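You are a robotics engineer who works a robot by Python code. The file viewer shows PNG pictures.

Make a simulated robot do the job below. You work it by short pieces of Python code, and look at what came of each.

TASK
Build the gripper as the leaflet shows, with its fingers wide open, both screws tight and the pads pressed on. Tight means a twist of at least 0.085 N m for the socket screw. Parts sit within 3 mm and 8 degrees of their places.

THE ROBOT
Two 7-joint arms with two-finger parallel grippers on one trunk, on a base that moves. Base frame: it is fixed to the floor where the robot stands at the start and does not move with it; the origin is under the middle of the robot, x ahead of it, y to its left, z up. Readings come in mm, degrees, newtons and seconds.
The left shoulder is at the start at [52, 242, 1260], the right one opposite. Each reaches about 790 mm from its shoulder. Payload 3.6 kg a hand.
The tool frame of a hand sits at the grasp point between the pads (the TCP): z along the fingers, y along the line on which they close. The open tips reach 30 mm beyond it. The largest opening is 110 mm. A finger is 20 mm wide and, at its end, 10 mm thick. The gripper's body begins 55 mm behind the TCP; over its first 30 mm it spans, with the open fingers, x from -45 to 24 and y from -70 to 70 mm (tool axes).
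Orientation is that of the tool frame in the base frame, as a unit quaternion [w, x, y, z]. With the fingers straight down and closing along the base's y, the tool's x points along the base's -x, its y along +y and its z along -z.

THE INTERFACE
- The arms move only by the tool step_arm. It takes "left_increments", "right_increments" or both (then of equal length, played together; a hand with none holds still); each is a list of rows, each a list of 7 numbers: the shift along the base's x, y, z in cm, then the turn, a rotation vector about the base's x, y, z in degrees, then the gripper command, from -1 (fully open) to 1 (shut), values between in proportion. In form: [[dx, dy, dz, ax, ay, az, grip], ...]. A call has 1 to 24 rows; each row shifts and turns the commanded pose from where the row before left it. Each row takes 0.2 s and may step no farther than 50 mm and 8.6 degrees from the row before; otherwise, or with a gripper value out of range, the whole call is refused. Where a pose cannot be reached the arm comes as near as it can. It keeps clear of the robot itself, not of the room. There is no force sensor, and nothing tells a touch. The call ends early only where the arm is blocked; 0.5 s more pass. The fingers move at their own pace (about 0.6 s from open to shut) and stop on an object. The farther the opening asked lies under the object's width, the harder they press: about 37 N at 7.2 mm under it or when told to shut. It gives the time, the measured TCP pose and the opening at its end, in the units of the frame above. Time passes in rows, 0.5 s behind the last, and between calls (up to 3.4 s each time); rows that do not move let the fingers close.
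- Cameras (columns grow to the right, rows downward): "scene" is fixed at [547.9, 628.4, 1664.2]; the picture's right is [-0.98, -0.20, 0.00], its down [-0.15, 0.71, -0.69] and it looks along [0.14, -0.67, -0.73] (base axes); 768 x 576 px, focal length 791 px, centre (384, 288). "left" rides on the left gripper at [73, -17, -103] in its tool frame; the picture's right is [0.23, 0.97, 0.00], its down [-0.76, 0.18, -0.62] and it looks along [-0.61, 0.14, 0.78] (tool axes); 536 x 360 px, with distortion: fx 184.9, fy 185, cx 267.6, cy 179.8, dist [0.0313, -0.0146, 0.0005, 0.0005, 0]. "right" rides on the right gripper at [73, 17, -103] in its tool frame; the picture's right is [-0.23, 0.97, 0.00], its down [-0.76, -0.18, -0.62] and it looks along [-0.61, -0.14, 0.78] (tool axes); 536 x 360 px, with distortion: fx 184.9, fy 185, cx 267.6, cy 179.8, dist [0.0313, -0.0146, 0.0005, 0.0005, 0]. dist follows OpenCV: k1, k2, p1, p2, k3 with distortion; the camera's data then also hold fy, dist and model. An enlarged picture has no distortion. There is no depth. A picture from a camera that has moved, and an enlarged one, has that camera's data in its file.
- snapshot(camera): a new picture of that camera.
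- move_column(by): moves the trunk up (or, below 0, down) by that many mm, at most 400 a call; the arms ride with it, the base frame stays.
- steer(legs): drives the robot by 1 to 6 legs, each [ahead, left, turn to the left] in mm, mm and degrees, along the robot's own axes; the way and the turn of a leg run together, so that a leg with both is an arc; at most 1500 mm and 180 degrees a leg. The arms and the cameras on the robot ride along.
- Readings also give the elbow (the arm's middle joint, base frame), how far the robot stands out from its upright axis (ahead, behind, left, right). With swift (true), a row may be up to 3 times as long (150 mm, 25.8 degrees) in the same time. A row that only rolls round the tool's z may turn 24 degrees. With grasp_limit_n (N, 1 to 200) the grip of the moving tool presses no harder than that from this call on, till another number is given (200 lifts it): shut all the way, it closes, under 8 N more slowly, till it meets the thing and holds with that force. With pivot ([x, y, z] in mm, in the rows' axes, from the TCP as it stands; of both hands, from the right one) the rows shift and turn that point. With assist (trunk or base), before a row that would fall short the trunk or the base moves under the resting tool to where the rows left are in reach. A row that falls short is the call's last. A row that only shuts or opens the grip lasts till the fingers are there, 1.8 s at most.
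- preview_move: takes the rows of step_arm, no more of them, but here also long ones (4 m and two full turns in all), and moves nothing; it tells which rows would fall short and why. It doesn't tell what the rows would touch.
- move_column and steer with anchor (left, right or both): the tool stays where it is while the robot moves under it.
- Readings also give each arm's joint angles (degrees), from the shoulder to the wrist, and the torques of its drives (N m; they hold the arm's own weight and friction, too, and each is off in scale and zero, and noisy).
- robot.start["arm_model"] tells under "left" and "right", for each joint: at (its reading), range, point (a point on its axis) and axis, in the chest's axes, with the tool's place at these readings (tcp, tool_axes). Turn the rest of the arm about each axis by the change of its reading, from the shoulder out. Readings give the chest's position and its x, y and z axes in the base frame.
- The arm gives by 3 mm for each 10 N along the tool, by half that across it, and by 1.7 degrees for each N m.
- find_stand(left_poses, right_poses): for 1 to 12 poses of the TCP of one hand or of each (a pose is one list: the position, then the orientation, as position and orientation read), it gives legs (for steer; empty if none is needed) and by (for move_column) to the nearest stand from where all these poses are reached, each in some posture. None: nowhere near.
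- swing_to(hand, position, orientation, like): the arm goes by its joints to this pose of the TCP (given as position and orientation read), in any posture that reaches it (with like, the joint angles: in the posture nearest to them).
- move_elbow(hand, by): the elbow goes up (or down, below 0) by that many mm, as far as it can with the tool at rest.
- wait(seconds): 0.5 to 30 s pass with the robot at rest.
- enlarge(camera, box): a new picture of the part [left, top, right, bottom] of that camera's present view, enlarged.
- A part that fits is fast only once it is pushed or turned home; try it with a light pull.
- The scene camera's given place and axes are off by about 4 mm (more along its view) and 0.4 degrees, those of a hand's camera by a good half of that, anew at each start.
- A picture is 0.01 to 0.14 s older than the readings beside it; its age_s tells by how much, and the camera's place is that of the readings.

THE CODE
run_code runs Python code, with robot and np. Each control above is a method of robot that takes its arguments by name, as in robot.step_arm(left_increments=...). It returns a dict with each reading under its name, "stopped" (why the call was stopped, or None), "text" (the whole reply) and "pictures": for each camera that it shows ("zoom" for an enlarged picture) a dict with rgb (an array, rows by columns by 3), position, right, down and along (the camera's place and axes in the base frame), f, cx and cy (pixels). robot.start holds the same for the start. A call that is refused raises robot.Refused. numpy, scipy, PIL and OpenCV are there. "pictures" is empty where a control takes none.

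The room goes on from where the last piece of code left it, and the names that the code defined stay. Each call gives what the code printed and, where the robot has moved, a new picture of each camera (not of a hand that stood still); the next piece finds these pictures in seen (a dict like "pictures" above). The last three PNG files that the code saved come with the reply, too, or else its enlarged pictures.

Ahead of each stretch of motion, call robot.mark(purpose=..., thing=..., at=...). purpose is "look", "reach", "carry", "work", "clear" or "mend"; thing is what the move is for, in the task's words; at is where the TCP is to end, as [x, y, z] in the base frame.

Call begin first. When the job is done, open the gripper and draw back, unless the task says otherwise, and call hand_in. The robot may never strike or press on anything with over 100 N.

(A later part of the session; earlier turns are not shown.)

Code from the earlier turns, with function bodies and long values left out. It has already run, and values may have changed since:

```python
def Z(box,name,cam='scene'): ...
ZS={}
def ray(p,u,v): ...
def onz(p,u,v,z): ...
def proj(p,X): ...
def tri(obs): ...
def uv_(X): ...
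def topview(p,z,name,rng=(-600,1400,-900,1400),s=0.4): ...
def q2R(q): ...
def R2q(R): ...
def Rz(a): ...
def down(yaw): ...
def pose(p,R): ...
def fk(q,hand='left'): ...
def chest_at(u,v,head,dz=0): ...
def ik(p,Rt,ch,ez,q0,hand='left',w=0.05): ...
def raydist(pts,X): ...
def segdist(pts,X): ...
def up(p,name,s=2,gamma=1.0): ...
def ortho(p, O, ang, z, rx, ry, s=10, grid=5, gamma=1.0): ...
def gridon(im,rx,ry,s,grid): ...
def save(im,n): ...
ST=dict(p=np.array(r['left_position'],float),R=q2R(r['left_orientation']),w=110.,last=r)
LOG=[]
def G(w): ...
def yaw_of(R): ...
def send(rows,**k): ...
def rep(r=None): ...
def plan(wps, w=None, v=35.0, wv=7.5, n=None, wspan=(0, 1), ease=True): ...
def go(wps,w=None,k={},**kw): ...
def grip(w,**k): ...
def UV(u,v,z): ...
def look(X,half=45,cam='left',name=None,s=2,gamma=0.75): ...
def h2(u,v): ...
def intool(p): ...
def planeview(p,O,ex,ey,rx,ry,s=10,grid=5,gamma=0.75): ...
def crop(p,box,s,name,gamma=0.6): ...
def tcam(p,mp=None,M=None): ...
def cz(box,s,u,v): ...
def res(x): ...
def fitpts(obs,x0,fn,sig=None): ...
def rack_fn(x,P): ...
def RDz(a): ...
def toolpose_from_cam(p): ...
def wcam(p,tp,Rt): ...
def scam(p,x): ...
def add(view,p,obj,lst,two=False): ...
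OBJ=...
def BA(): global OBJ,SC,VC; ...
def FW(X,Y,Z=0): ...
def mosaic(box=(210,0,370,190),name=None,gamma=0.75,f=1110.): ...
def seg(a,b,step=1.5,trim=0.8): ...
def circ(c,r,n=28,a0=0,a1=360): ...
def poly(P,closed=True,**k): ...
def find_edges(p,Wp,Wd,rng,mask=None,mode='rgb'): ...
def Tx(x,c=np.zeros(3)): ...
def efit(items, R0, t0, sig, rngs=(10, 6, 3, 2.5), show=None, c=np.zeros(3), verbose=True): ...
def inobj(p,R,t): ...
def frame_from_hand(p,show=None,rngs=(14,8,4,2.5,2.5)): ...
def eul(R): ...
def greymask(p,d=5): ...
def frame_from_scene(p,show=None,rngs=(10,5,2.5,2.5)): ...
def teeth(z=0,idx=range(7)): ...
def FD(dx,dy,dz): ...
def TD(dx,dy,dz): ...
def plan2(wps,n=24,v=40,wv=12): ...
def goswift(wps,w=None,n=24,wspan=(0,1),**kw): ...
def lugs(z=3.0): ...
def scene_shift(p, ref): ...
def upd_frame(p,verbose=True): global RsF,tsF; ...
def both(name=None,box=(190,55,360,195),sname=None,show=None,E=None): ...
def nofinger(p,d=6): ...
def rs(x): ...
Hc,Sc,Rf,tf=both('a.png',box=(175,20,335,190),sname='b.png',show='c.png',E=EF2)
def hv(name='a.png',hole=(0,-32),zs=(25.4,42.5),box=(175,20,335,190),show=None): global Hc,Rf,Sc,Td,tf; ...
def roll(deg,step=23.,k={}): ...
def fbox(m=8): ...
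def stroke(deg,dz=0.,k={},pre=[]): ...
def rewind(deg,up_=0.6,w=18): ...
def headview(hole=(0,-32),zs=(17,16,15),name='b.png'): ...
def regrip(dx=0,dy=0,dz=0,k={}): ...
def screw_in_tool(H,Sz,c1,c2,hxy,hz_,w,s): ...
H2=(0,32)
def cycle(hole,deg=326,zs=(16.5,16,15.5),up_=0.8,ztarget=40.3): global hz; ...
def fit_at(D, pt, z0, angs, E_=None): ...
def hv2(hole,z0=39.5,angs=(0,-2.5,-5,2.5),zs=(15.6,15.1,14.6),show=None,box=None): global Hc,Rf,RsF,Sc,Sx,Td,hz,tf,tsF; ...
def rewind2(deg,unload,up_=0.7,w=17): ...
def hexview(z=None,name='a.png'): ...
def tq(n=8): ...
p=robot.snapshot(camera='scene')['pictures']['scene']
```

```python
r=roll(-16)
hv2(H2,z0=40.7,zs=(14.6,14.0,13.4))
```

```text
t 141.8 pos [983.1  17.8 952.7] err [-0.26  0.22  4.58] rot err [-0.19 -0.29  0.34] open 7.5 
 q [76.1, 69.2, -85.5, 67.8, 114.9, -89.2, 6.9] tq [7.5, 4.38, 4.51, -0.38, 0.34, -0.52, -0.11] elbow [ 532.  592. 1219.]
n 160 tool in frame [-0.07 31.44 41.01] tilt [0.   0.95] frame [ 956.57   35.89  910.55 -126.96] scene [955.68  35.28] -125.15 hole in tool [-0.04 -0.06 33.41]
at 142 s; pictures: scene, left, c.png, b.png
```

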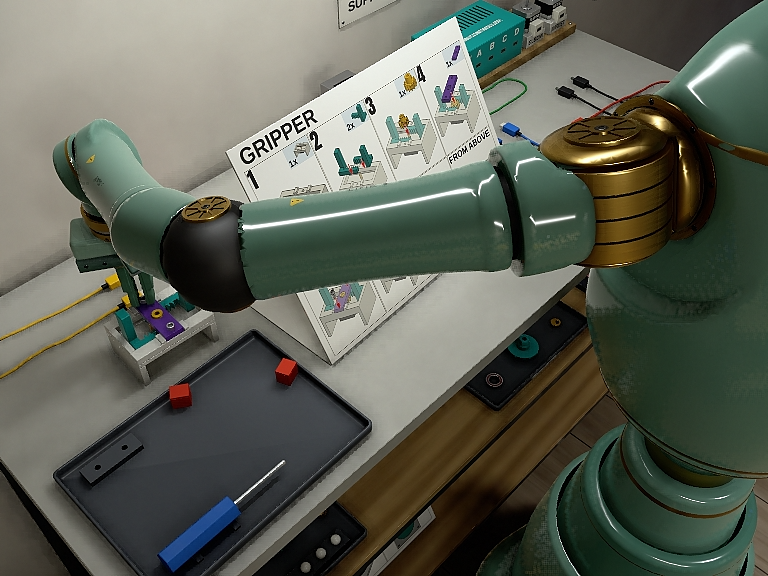

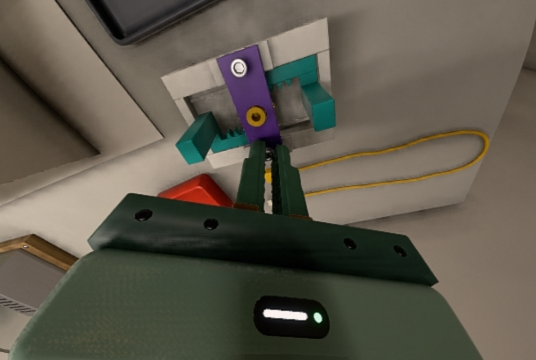

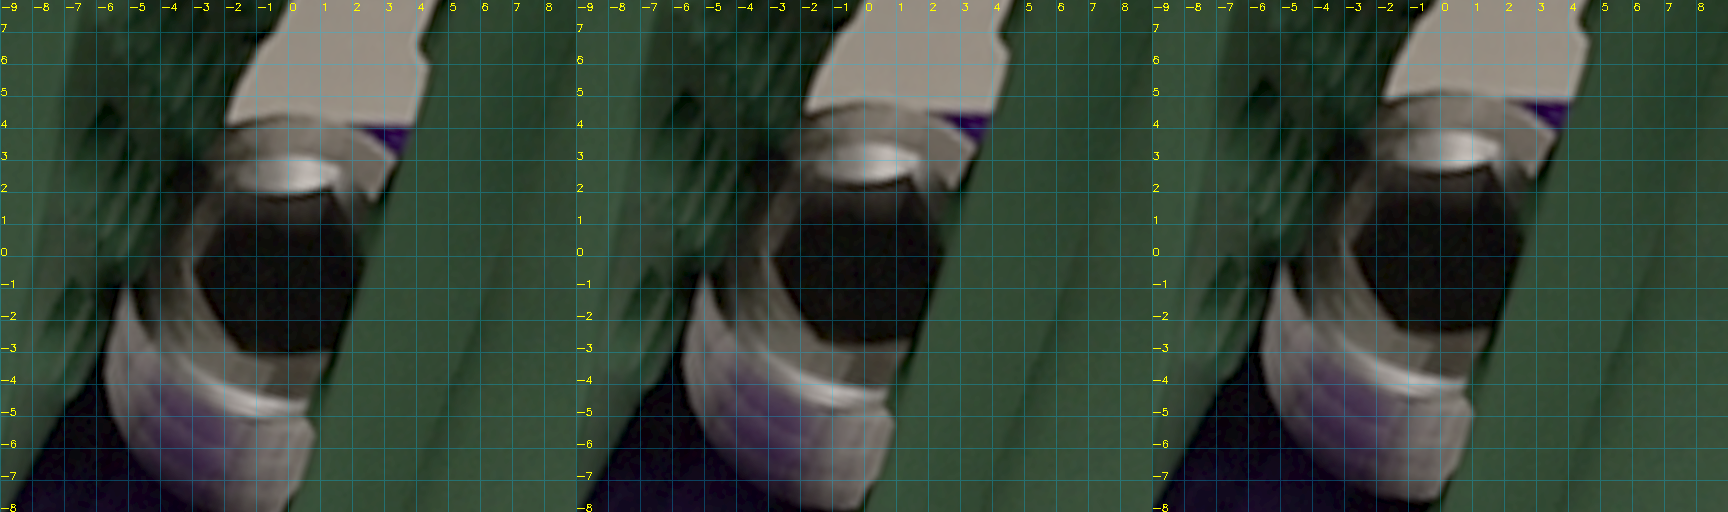

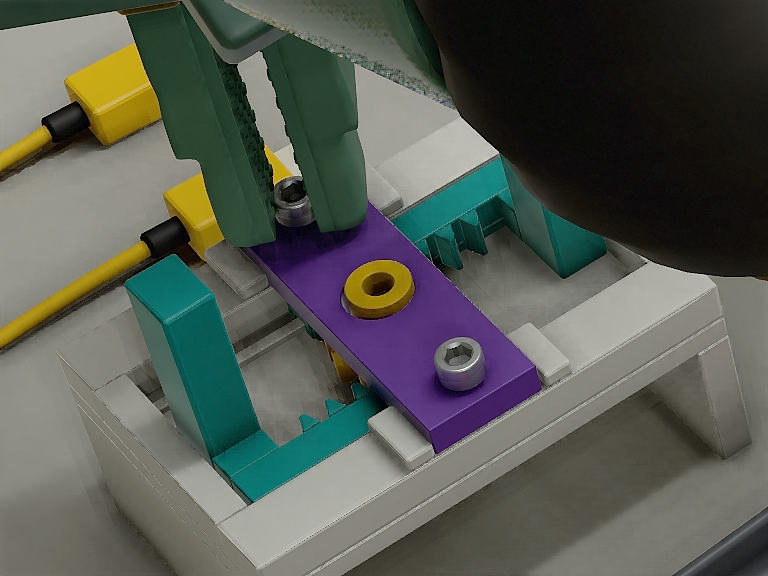

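```python
prev=None
for r in LOG:
    q=r['left_joint angles'][6];d=0 if prev is None else q-prev;prev=q
    if abs(d)>5: print('t %.1f dq7 %.0f tq7 %.2f open %.1f tq1 %.1f'%(r['t'],d,r['left_joint torques'][6],r['left_opening'],r['left_joint torques'][0]))
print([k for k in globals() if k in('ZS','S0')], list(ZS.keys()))
```

```text
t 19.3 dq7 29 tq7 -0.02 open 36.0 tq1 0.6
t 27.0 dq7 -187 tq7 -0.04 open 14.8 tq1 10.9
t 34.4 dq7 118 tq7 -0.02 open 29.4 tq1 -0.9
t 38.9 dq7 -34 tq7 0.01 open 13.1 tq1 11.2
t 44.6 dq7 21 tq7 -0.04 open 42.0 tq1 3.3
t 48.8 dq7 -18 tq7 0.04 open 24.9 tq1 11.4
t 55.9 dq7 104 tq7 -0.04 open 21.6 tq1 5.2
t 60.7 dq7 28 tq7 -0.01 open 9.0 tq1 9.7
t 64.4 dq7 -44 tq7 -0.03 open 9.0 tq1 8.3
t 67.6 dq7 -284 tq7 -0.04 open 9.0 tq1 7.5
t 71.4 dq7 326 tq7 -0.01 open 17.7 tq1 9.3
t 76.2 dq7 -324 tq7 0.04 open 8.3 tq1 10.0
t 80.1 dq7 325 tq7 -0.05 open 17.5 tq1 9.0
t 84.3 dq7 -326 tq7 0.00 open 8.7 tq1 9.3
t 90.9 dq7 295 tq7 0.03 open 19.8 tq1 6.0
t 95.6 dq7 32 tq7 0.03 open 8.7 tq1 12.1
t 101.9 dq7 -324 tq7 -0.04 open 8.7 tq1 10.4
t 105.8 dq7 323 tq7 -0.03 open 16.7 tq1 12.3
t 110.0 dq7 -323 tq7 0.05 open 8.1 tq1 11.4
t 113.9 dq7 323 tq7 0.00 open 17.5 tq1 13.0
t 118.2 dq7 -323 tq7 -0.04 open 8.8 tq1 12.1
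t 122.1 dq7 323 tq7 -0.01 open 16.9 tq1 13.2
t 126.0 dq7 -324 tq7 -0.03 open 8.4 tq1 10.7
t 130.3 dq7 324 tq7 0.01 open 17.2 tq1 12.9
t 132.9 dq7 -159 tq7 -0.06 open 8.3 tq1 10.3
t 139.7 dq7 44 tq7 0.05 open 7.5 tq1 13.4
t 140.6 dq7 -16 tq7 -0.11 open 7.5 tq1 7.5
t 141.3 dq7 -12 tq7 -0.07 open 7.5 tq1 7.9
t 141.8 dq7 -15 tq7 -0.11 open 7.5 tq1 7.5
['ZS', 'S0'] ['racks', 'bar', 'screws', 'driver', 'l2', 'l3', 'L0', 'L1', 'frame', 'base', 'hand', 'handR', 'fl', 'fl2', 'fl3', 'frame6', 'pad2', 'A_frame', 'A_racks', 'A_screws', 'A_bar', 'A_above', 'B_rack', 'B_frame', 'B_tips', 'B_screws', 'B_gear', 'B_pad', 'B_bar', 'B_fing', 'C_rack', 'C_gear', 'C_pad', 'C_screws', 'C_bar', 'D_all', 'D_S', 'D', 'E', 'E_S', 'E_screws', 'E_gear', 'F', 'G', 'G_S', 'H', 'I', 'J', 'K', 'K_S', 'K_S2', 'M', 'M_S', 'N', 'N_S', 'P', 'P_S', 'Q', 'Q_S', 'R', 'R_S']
at 142 s; pictures: none, as the robot has not moved
```

```python
r=roll(-20)
hv2(H2,z0=40.7,zs=(14.6,14.0,13.4))
```

```text
t 142.5 pos [980.5  18.3 952.9] err [-2.86  0.72  4.78] rot err [-0.24 -0.09  0.13] open 7.8 
 q [74.4, 69.3, -83.0, 67.7, 114.6, -89.9, -13.2] tq [8.26, 5.15, 5.48, -1.19, 0.1, -0.08, -0.1] elbow [ 530.  589. 1216.]
n 174 tool in frame [-0.07 31.73 41.  ] tilt [-0.13  0.64] frame [ 955.65   37.98  910.55 -127.21] scene [955.09  36.77] -126.87 hole in tool [-0.05 -0.17 33.4 ]
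at 142 s; pictures: scene, left, c.png, b.png
```

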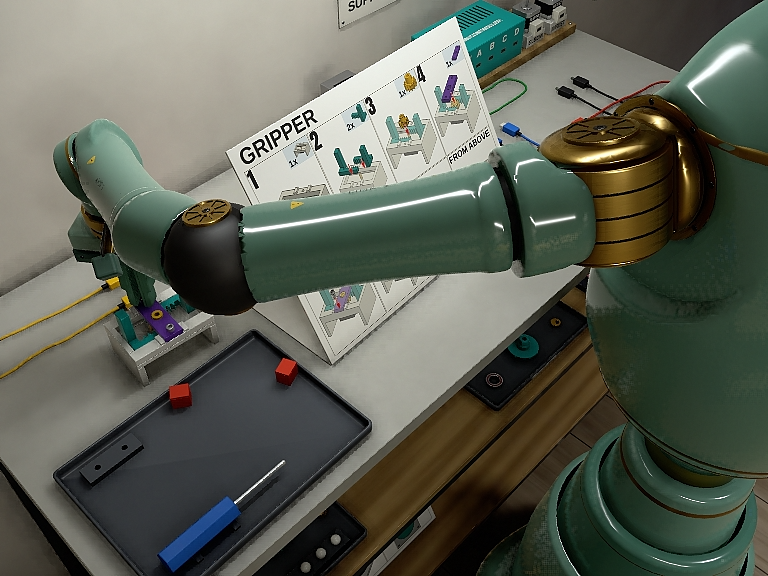

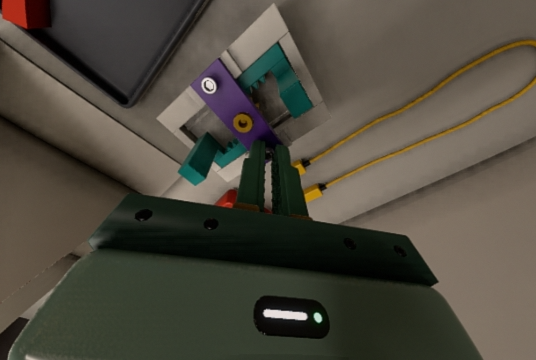

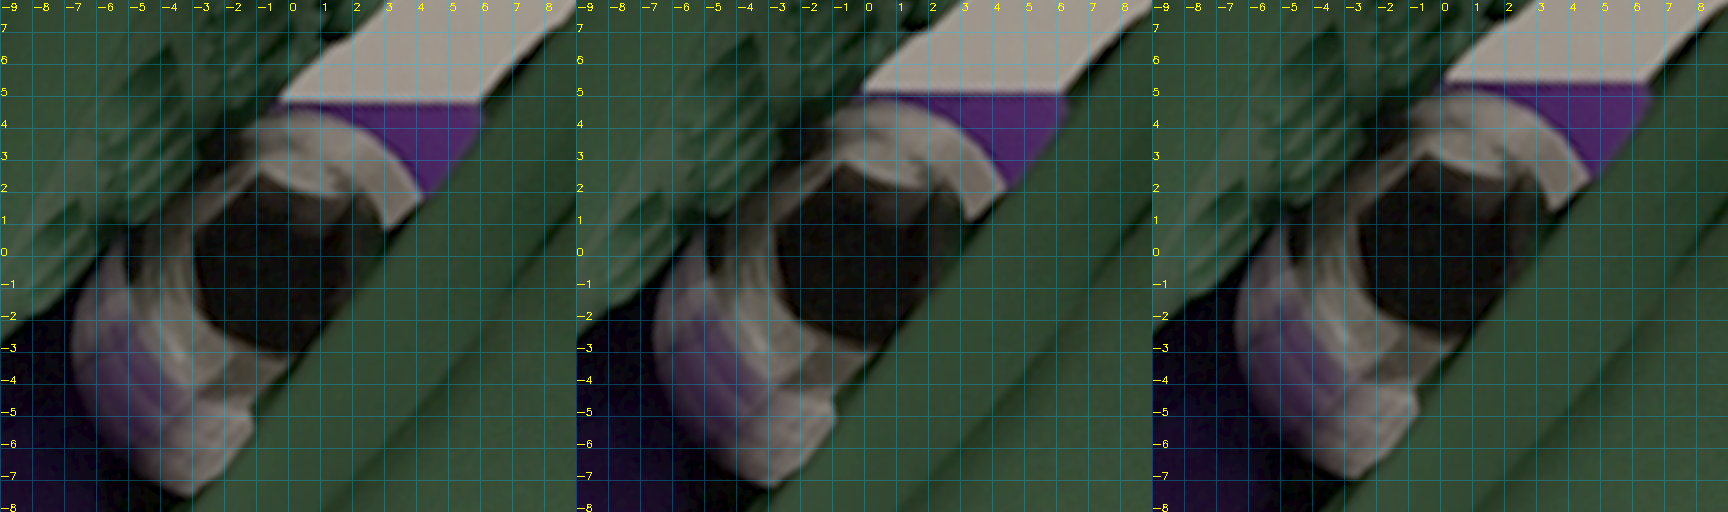

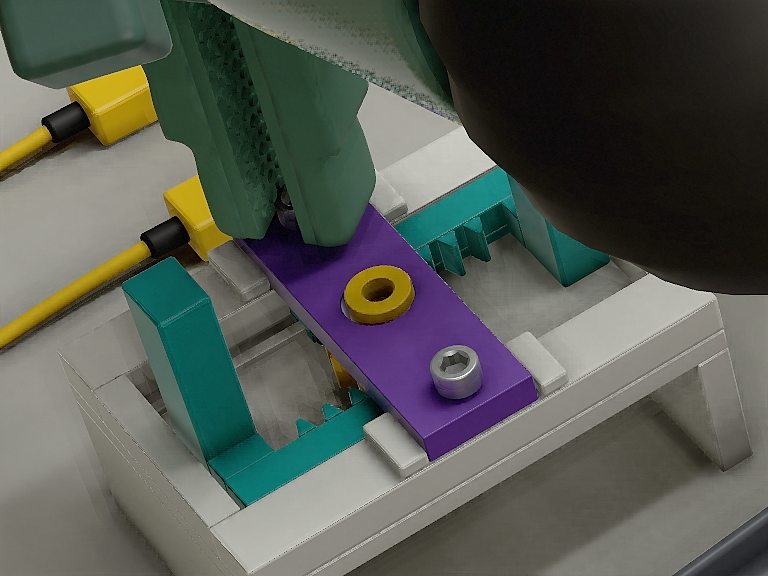

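```python
r=roll(-20)
hv2(H2,z0=40.7,zs=(14.6,14.0,13.4))
```

```text
t 143.3 pos [980.7  18.2 952.9] err [-2.66  0.62  4.78] rot err [-0.18 -0.14  0.15] open 7.8 
 q [72.9, 69.0, -80.7, 67.5, 114.1, -90.9, -32.8] tq [7.99, 4.79, 4.45, -1.18, -0.12, -0.09, -0.12] elbow [ 530.  592. 1214.]
n 162 tool in frame [-0.37 31.87 40.97] tilt [0.27 0.62] frame [ 956.25   37.01  910.55 -127.01] scene [955.46  36.63] -126.50 hole in tool [-0.11 -0.3  33.37]
at 143 s; pictures: scene, left, c.png, b.png
```

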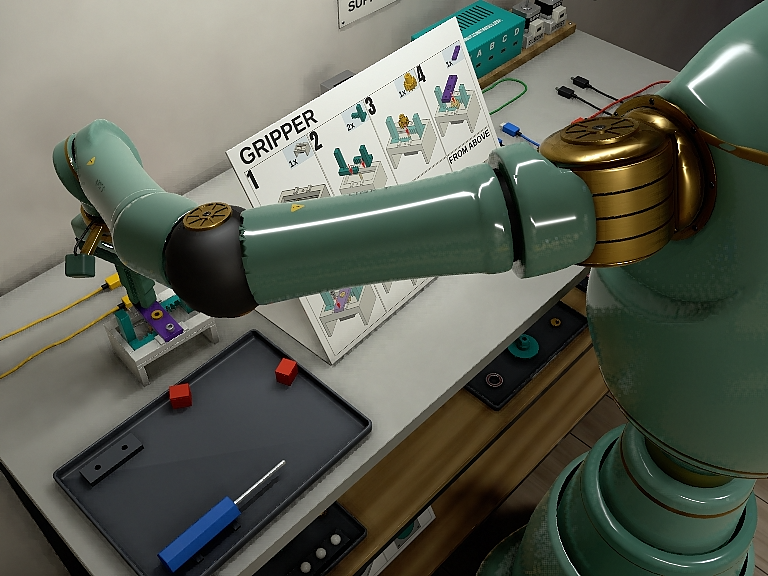

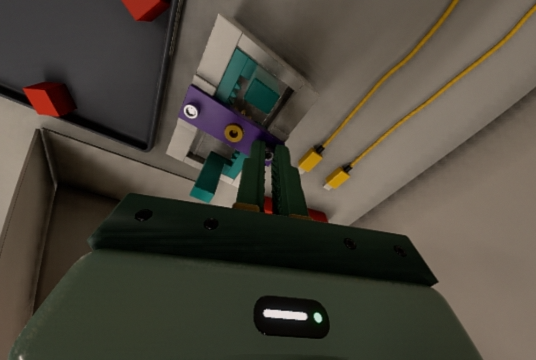

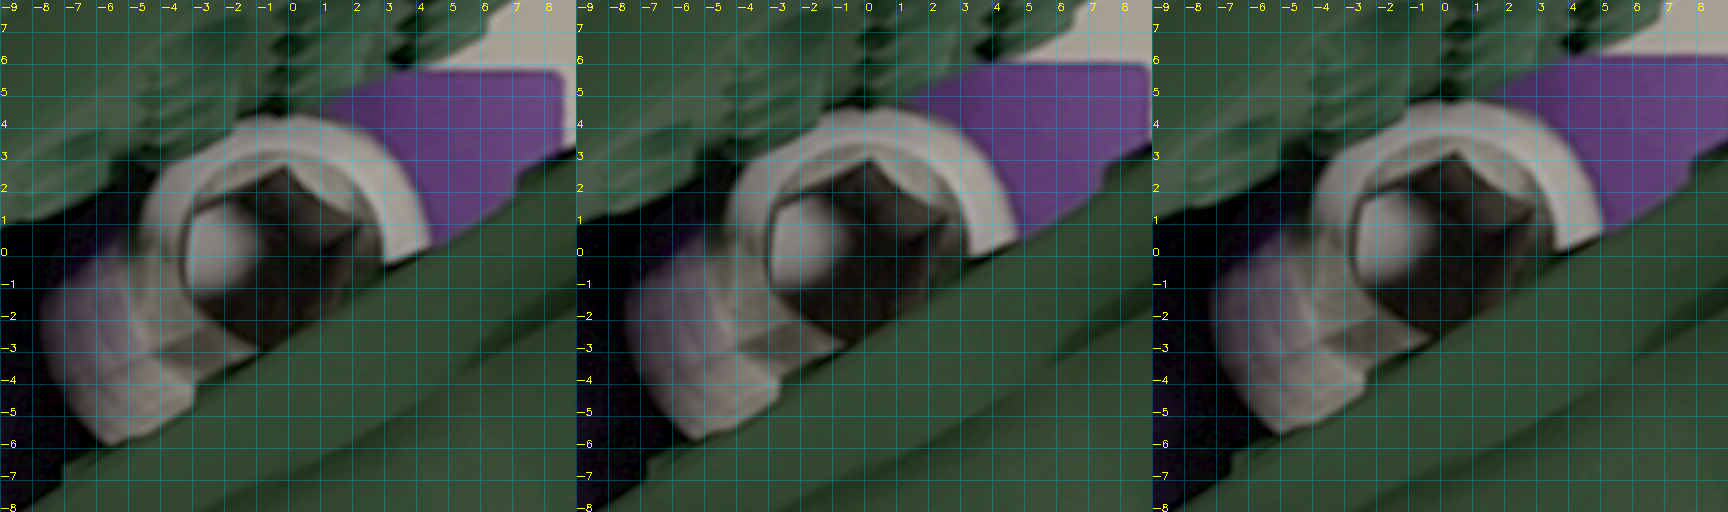

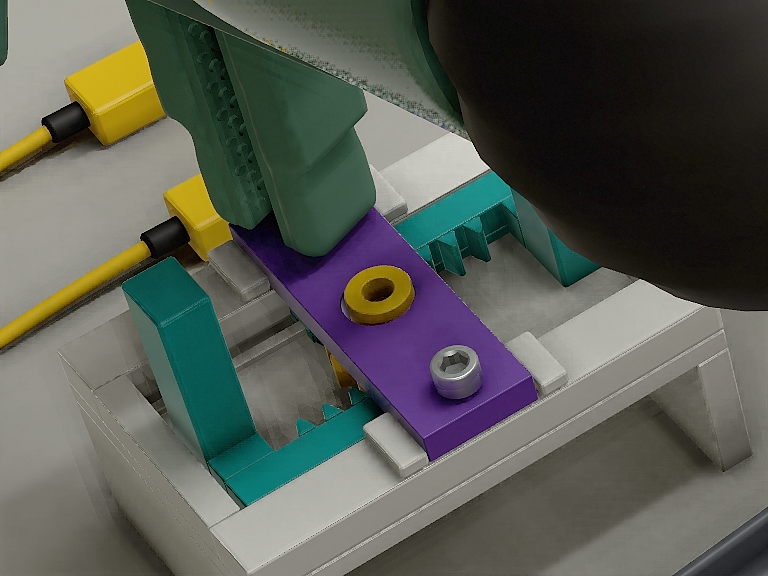

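```python
r=roll(-23)
hv2(H2,z0=40.7,zs=(14.6,14.0,13.4))
```

```text
t 143.9 pos [982.8  18.  952.7] err [-0.56  0.42  4.58] rot err [0.   0.   0.18] open 7.8 
 q [72.0, 68.6, -80.1, 66.8, 113.7, -90.7, -56.0] tq [8.17, 5.79, 5.3, -0.98, -0.02, -0.16, -0.15] elbow [ 530.  591. 1213.]
n 160 tool in frame [-0.36 31.98 40.99] tilt [0.13 0.47] frame [ 960.47   41.52  910.55 -138.08] scene [959.76  41.79] -137.19 hole in tool [-0.24 -0.29 33.39]
at 144 s; pictures: scene, left, c.png, b.png
```

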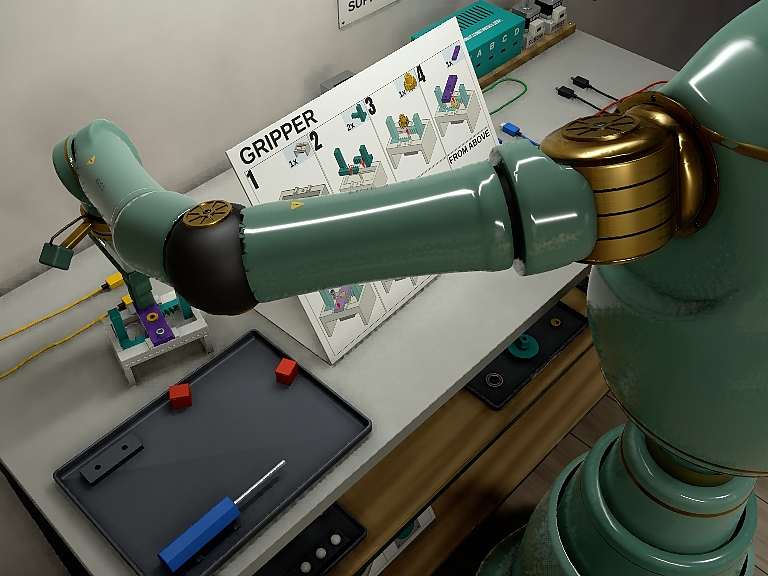

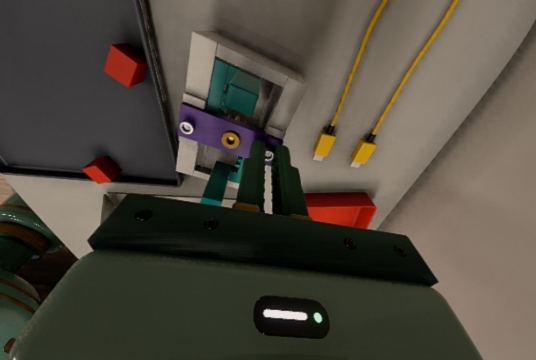

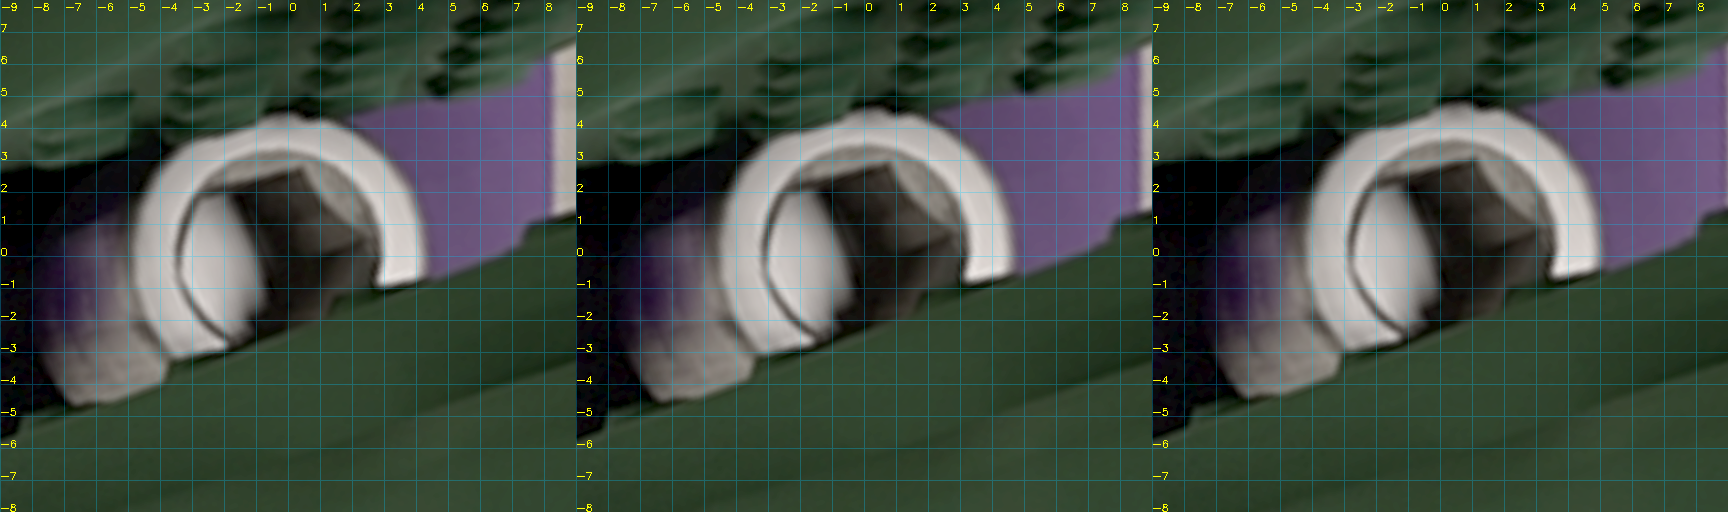

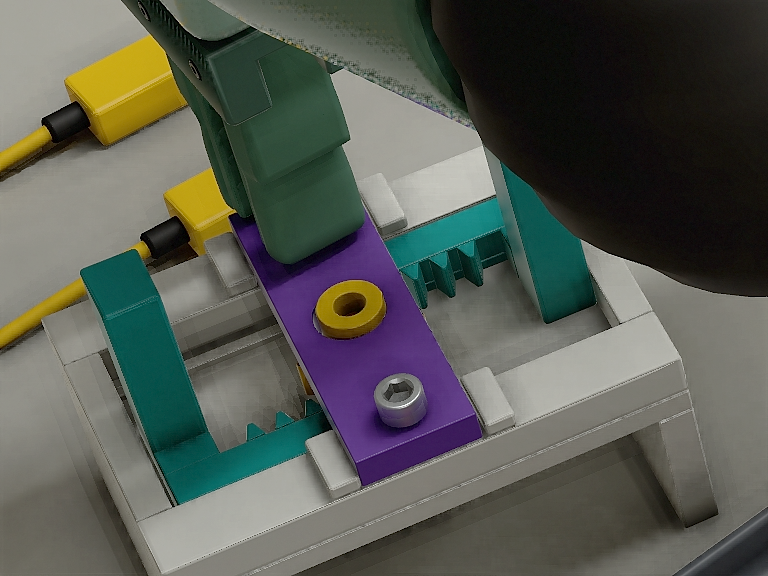

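```python
ST['p'][2]-=2.5
r=stroke(-14,0,pre=[[0,0,-0.25,0,0,0,1]])
hv2(H2,z0=40.7,zs=(14.6,14.0,13.4),angs=(0,-4,-8,-12))
```

```text
t 144.8 pos [982.8  17.8 952.6] err [-0.56  0.22  6.98] rot err [ 0.   -0.36  0.2 ] open 7.9 
 q [70.9, 68.4, -78.4, 66.8, 113.0, -91.1, -69.9] tq [5.63, 3.83, 3.84, 0.08, 0.57, 0.23, -0.14] elbow [ 527.  589. 1211.]
n 160 tool in frame [-0.25 31.85 41.  ] tilt [-0.    0.63] frame [ 960.52   41.8   910.55 -137.9 ] scene [959.82  41.79] -137.27 hole in tool [-0.27 -0.2  33.4 ]
at 145 s; pictures: scene, left, c.png, b.png
```

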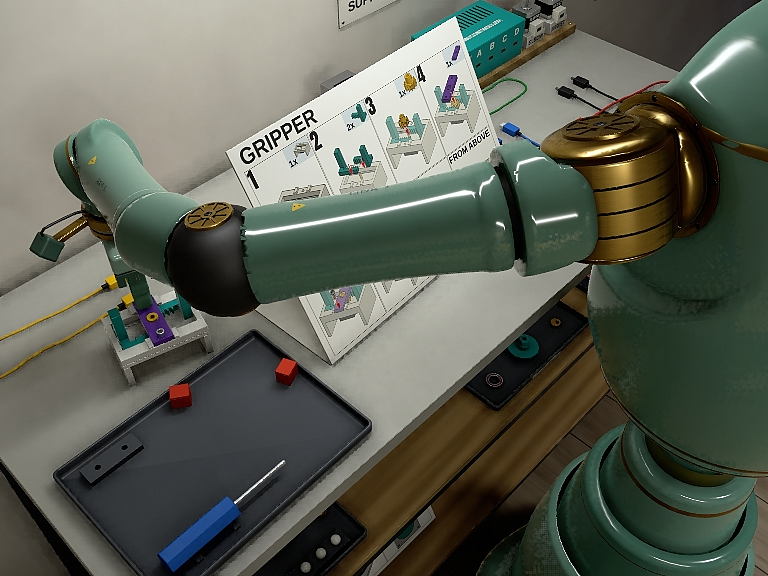

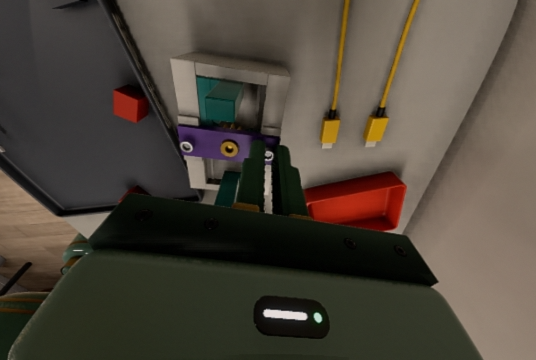

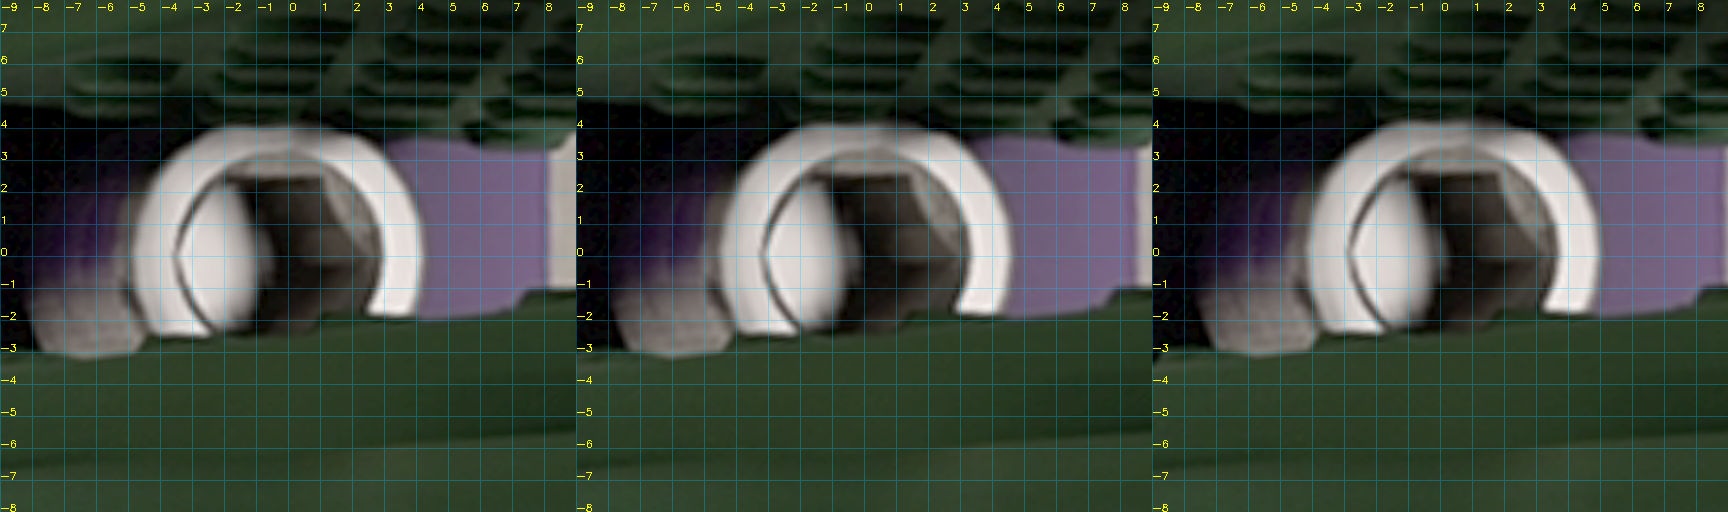

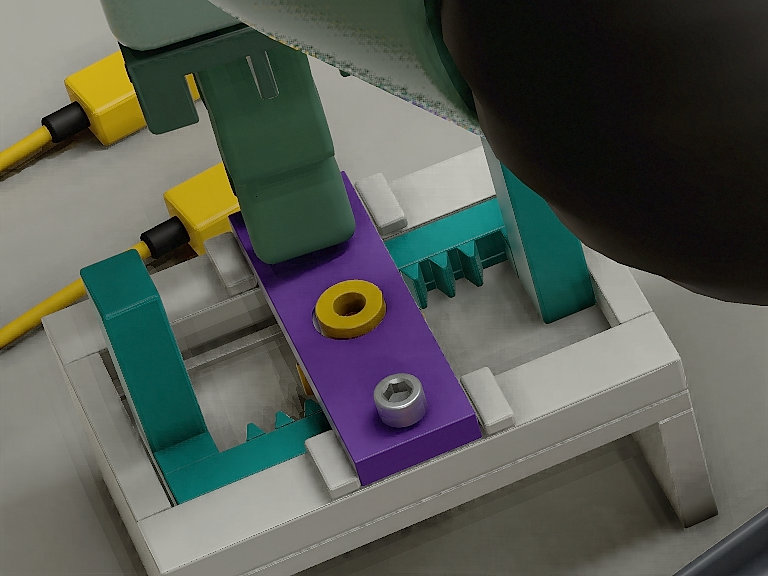

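```python
FAR_TIGHT=dict(Hc=Hc,Sc=Sc)
OBJ['frame'][3]=-137.5
P0=ST['p']+[0,0,8.];E=P0+FD(0,-64,0.3)+TD(-0.27,-0.2,0)
robot.mark(purpose='reach',thing='near socket screw',at=[float(x) for x in E])
pre=[[0,0,0.8,0,0,0,1],[0,0,0,0,0,0,G(17)]];ST['p']=P0.copy();ST['w']=17
n=14
Q=plan2([[*(P0+[0,0,8]),-120],[*((P0+E)/2+[0,0,12]),-25],[*(E+[0,0,8]),62],[*E,86]],n,v=40,wv=20);D=np.diff(Q,axis=0)
print(np.round(Q-[*P0,0],1),np.abs(D[:,3]).max())
rows=pre+[[*(D[i,:3]/10),0,0,D[i,3],G(17)] for i in range(n)]
pv=robot.preview_move(left_increments=[[float(x) for x in q] for q in rows]);print(pv['text'][:400])
if np.abs(D[:,3]).max()<25.5:
    r=send(rows,swift=True);ST['p']=Q[-1,:3].copy();ST['R']=Rz(Q[-1,3]-ST['yaw'])@ST['R'];ST['yaw']=Q[-1,3];rep()
    H1=(0,-32);hv2(H1,z0=41,zs=(15.6,15.1,14.6))
else: ST['p']=P0-[0,0,8.];ST['w']=0
```

```text
[[   0.     0.     0.  -143. ]
 [   0.     0.     2.3 -137.6]
 [   0.     0.     7.2 -124.4]
 [  -1.     1.     9.3 -105.1]
 [  -4.6    4.9   10.5  -85.8]
 [  -9.8   10.6   11.4  -66.4]
 [ -15.7   17.    11.9  -47.1]
 [ -21.1   22.9   12.1  -27.7]
 [ -26.5   28.7   12.    -8.4]
 [ -32.8   35.6   11.5   11. ]
 [ -38.8   42.    10.6   30.3]
 [ -42.7   46.3    9.3   49.6]
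 [ -43.6   47.2    6.9   69. ]
 [ -43.6   47.2    2.2   81.4]
 [ -43.6   47.2    0.3   86. ]] 19.341221376489393
every row is in reach
t 148.6 pos [939.2  64.  953.9] err [-0.58 -0.76 -0.02] rot err [0.17 0.32 0.19] open 16.7 
 q [75.3, 81.0, -89.5, 83.9, 113.4, -84.4, 161.5] tq [9.86, 5.82, 8.41, -1.57, 0.16, -0.16, -0.06] elbow [ 478.  627. 1238.]
n 167 tool in frame [ -0.59 -32.5   41.22] tilt [ 0.15 -0.47] frame [ 961.55   40.92  910.55 -137.41] scene [959.5   43.45] -139.59 hole in tool [ 0.9  -0.22 33.62]
at 149 s; pictures: scene, left, c.png, b.png
```

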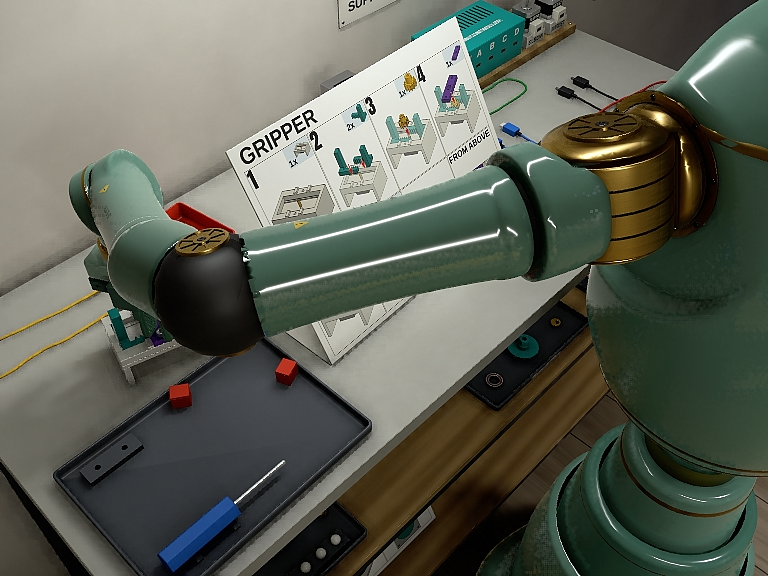

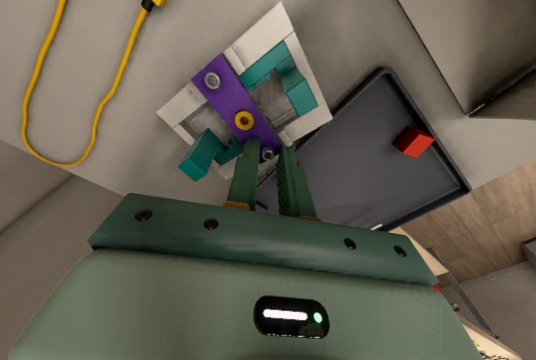

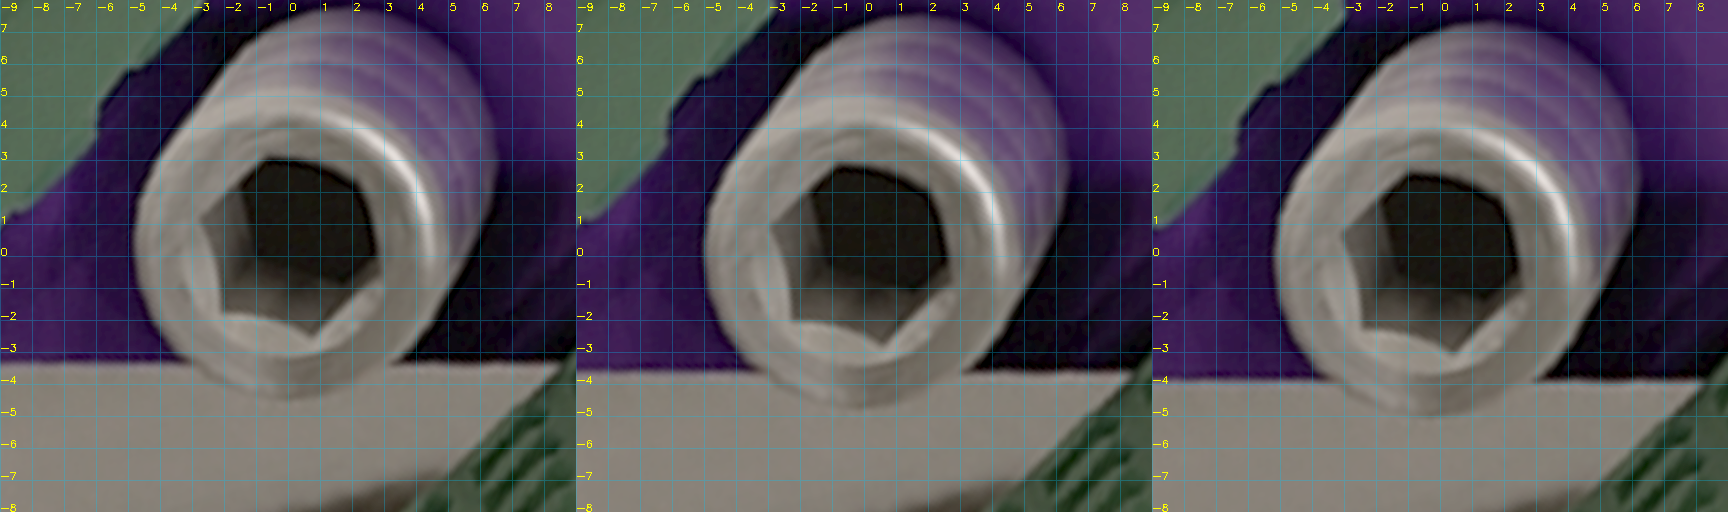

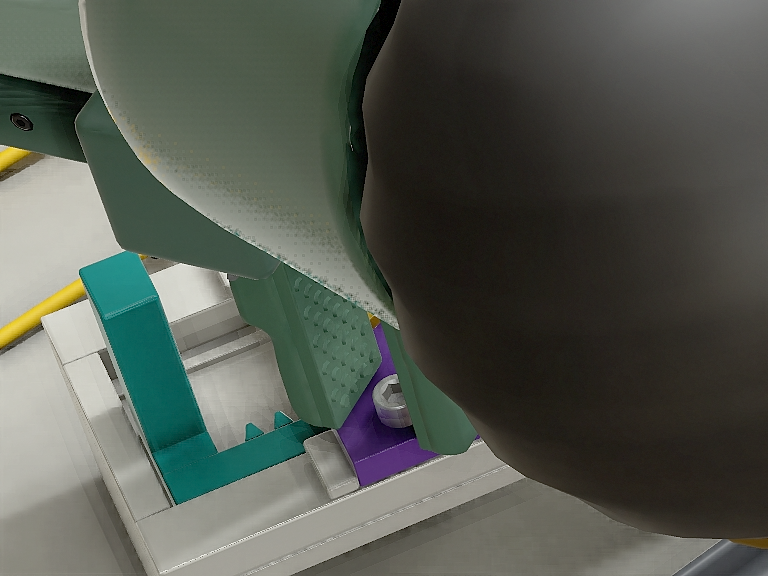

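```python
robot.mark(purpose='work',thing='near socket screw (run down)',at=[float(x) for x in ST['p']+TD(0.9,-0.2,4.8)])
pre=regrip(0.9,-0.2,0.1)
r=stroke(-324,4.7,pre=pre)
hv2(H1,z0=40.3,zs=(14.9,14.4,13.9))
```

```text
t 152.8 pos [939.8  63.7 953.7] err [-0.12 -0.15  4.58] rot err [-0.11 -0.2  -0.25] open 8.1 
 q [65.5, 80.9, -77.7, 84.3, 112.0, -86.2, -161.9] tq [7.22, 7.04, 5.88, -0.49, 0.23, -0.25, -0.06] elbow [ 477.  626. 1232.]
n 138 tool in frame [ -0.03 -32.15  40.13] tilt [0.32 0.08] frame [ 960.32   39.32  910.55 -138.  ] scene [960.04  40.71] -137.99 hole in tool [ 0.07 -0.17 32.53]
at 153 s; pictures: scene, left, c.png, b.png
```

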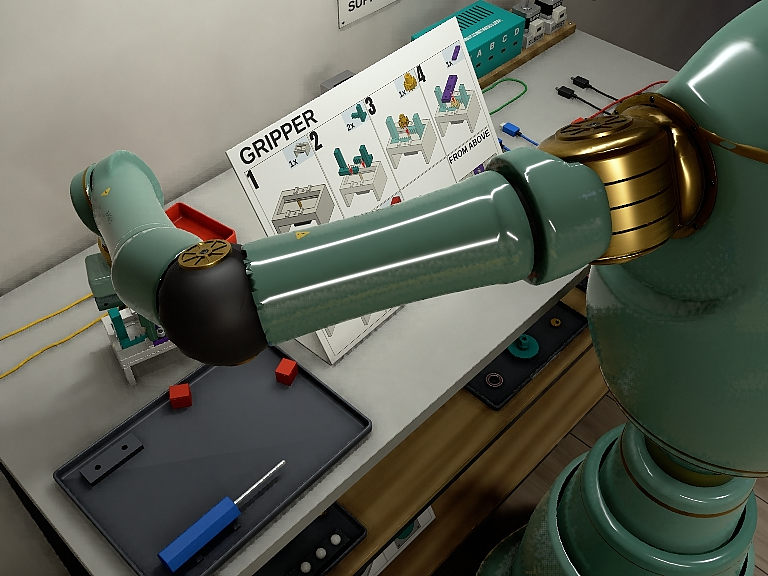

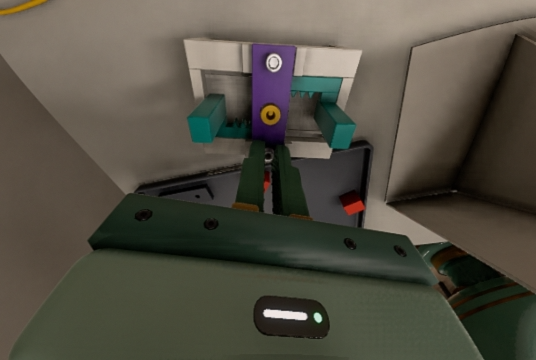

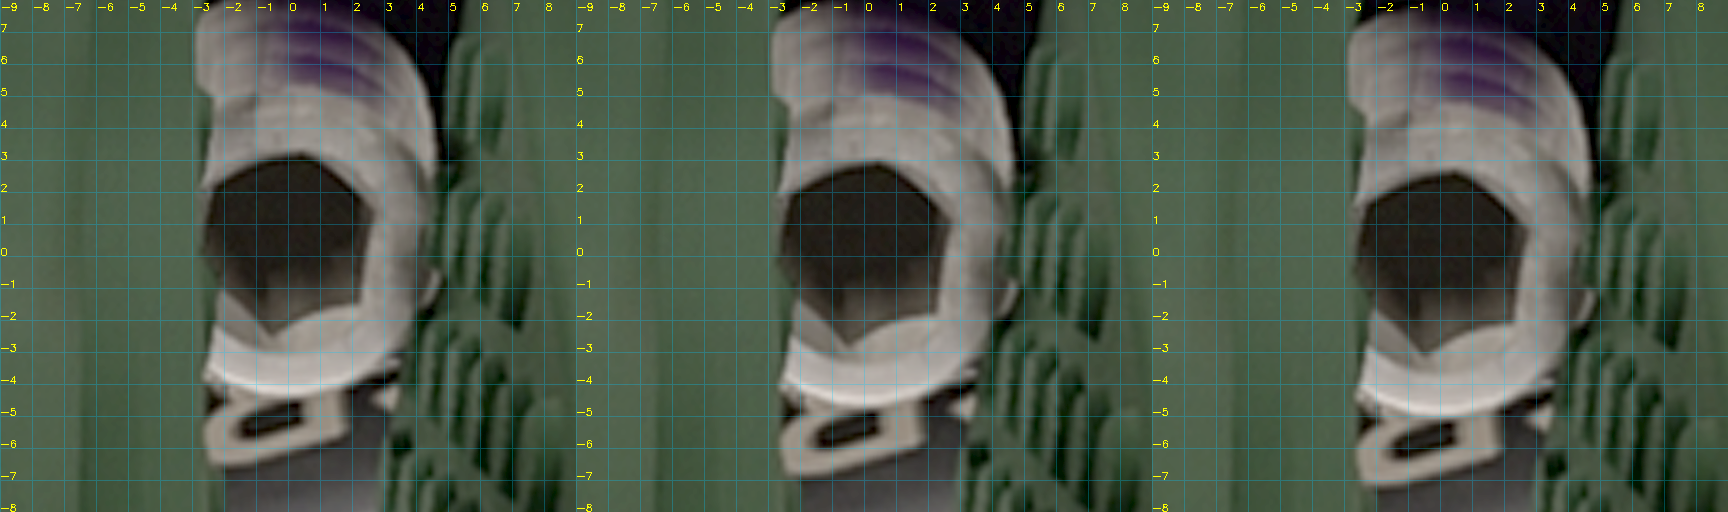

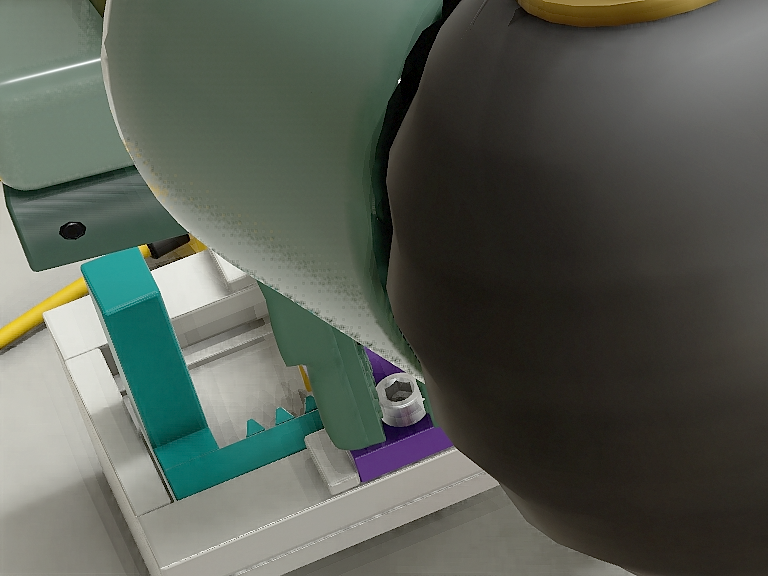

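```python
r=rewind2(234,3.8,0.5)
hv2(H1,z0=40.6,zs=(14.9,14.4,13.9))
```

```text
t 155.7 pos [938.6  64.7 951.6] err [-1.32  0.85 -1.82] rot err [-0.12 -0.11 -0.01] open 17.2 
 q [75.4, 81.3, -89.3, 84.4, 113.1, -84.1, 71.6] tq [8.91, 6.69, 8.36, -1.03, 0.18, -0.01, -0.06] elbow [ 479.  627. 1236.]
n 100 tool in frame [ -0.53 -32.01  40.34] tilt [-0.23  0.12] frame [ 960.32   38.91  910.55 -136.7 ] scene [959.84  40.82] -137.90 hole in tool [ 0.49 -0.45 32.73]
at 156 s; pictures: scene, left, c.png, b.png
```

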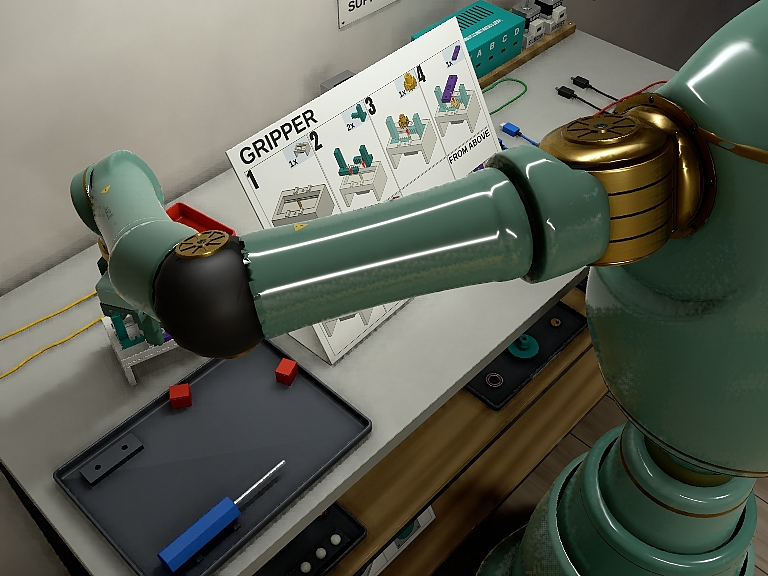

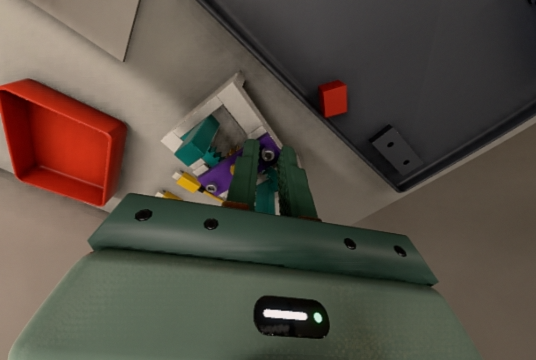

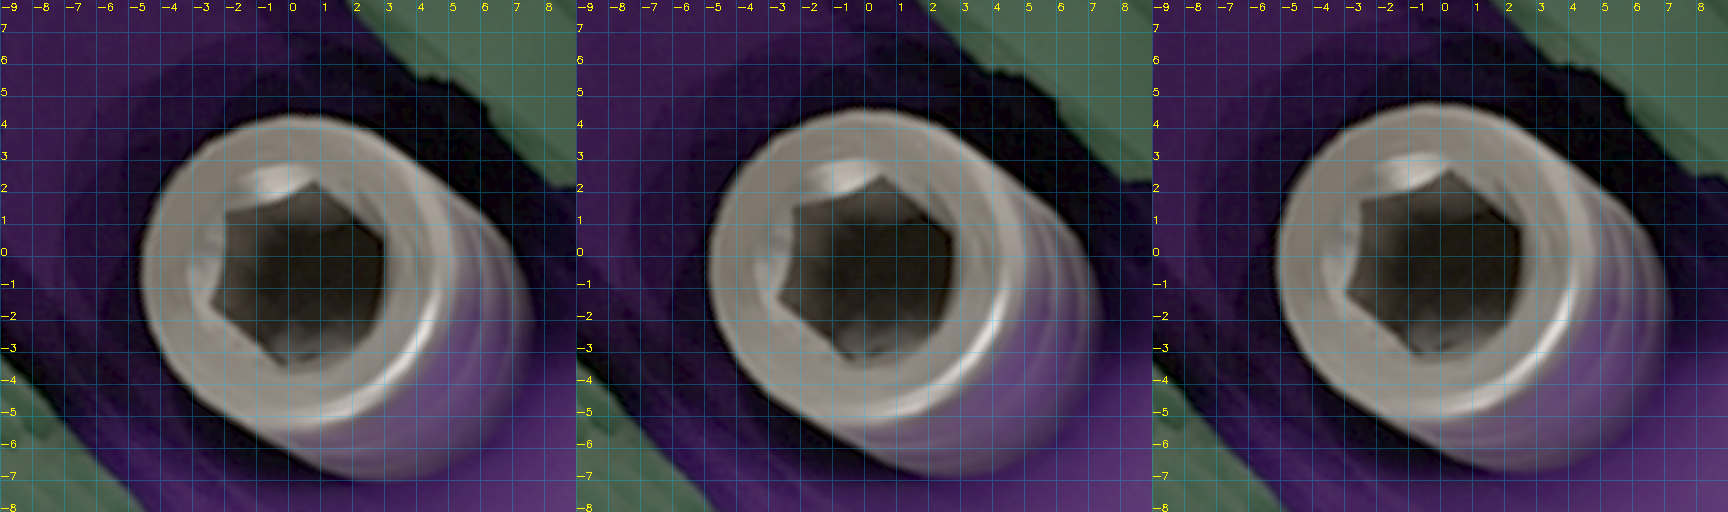

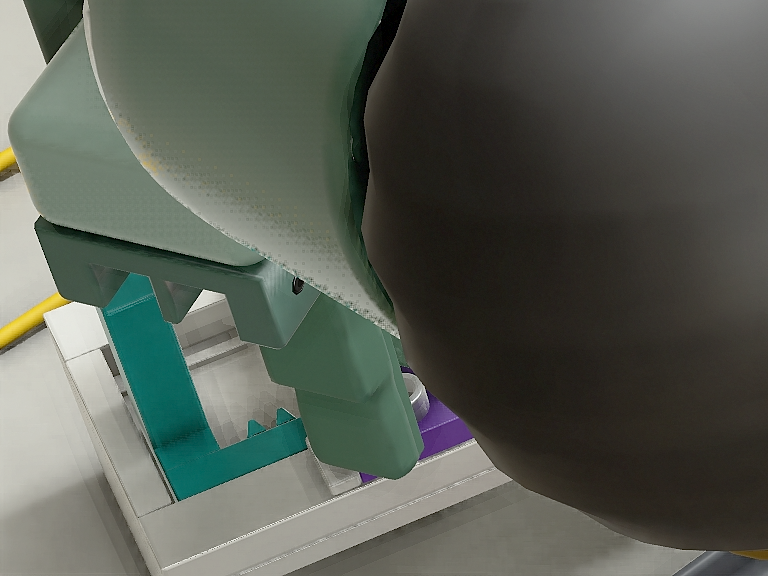

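```python
robot.mark(purpose='work',thing='near socket screw (tighten)',at=[float(x) for x in ST['p']-[0,0,8]])
pre=regrip(0.35,-0.3,0)+[[0,0,-0.45,0,0,0,1]];ST['p'][2]-=4.5
r=stroke(-77,3.5,pre=pre)
hv2(H1,z0=40.2,zs=(14.6,14.1,13.6))
```

```text
t 157.8 pos [939.   63.5 953.5] err [-0.55 -0.07  8.08] rot err [-0.22 -0.26  0.33] open 7.6 
 q [70.0, 81.1, -83.1, 83.9, 112.7, -85.0, -5.2] tq [3.1, 3.74, 3.41, -0.6, 0.1, 0.53, -0.03] elbow [ 477.  626. 1229.]
n 128 tool in frame [  0.24 -31.32  40.9 ] tilt [0.03 0.36] frame [ 959.71   40.94  910.55 -138.6 ] scene [959.23  43.26] -139.74 hole in tool [ 0.89 -0.26 33.3 ]
at 158 s; pictures: scene, left, c.png, b.png
```

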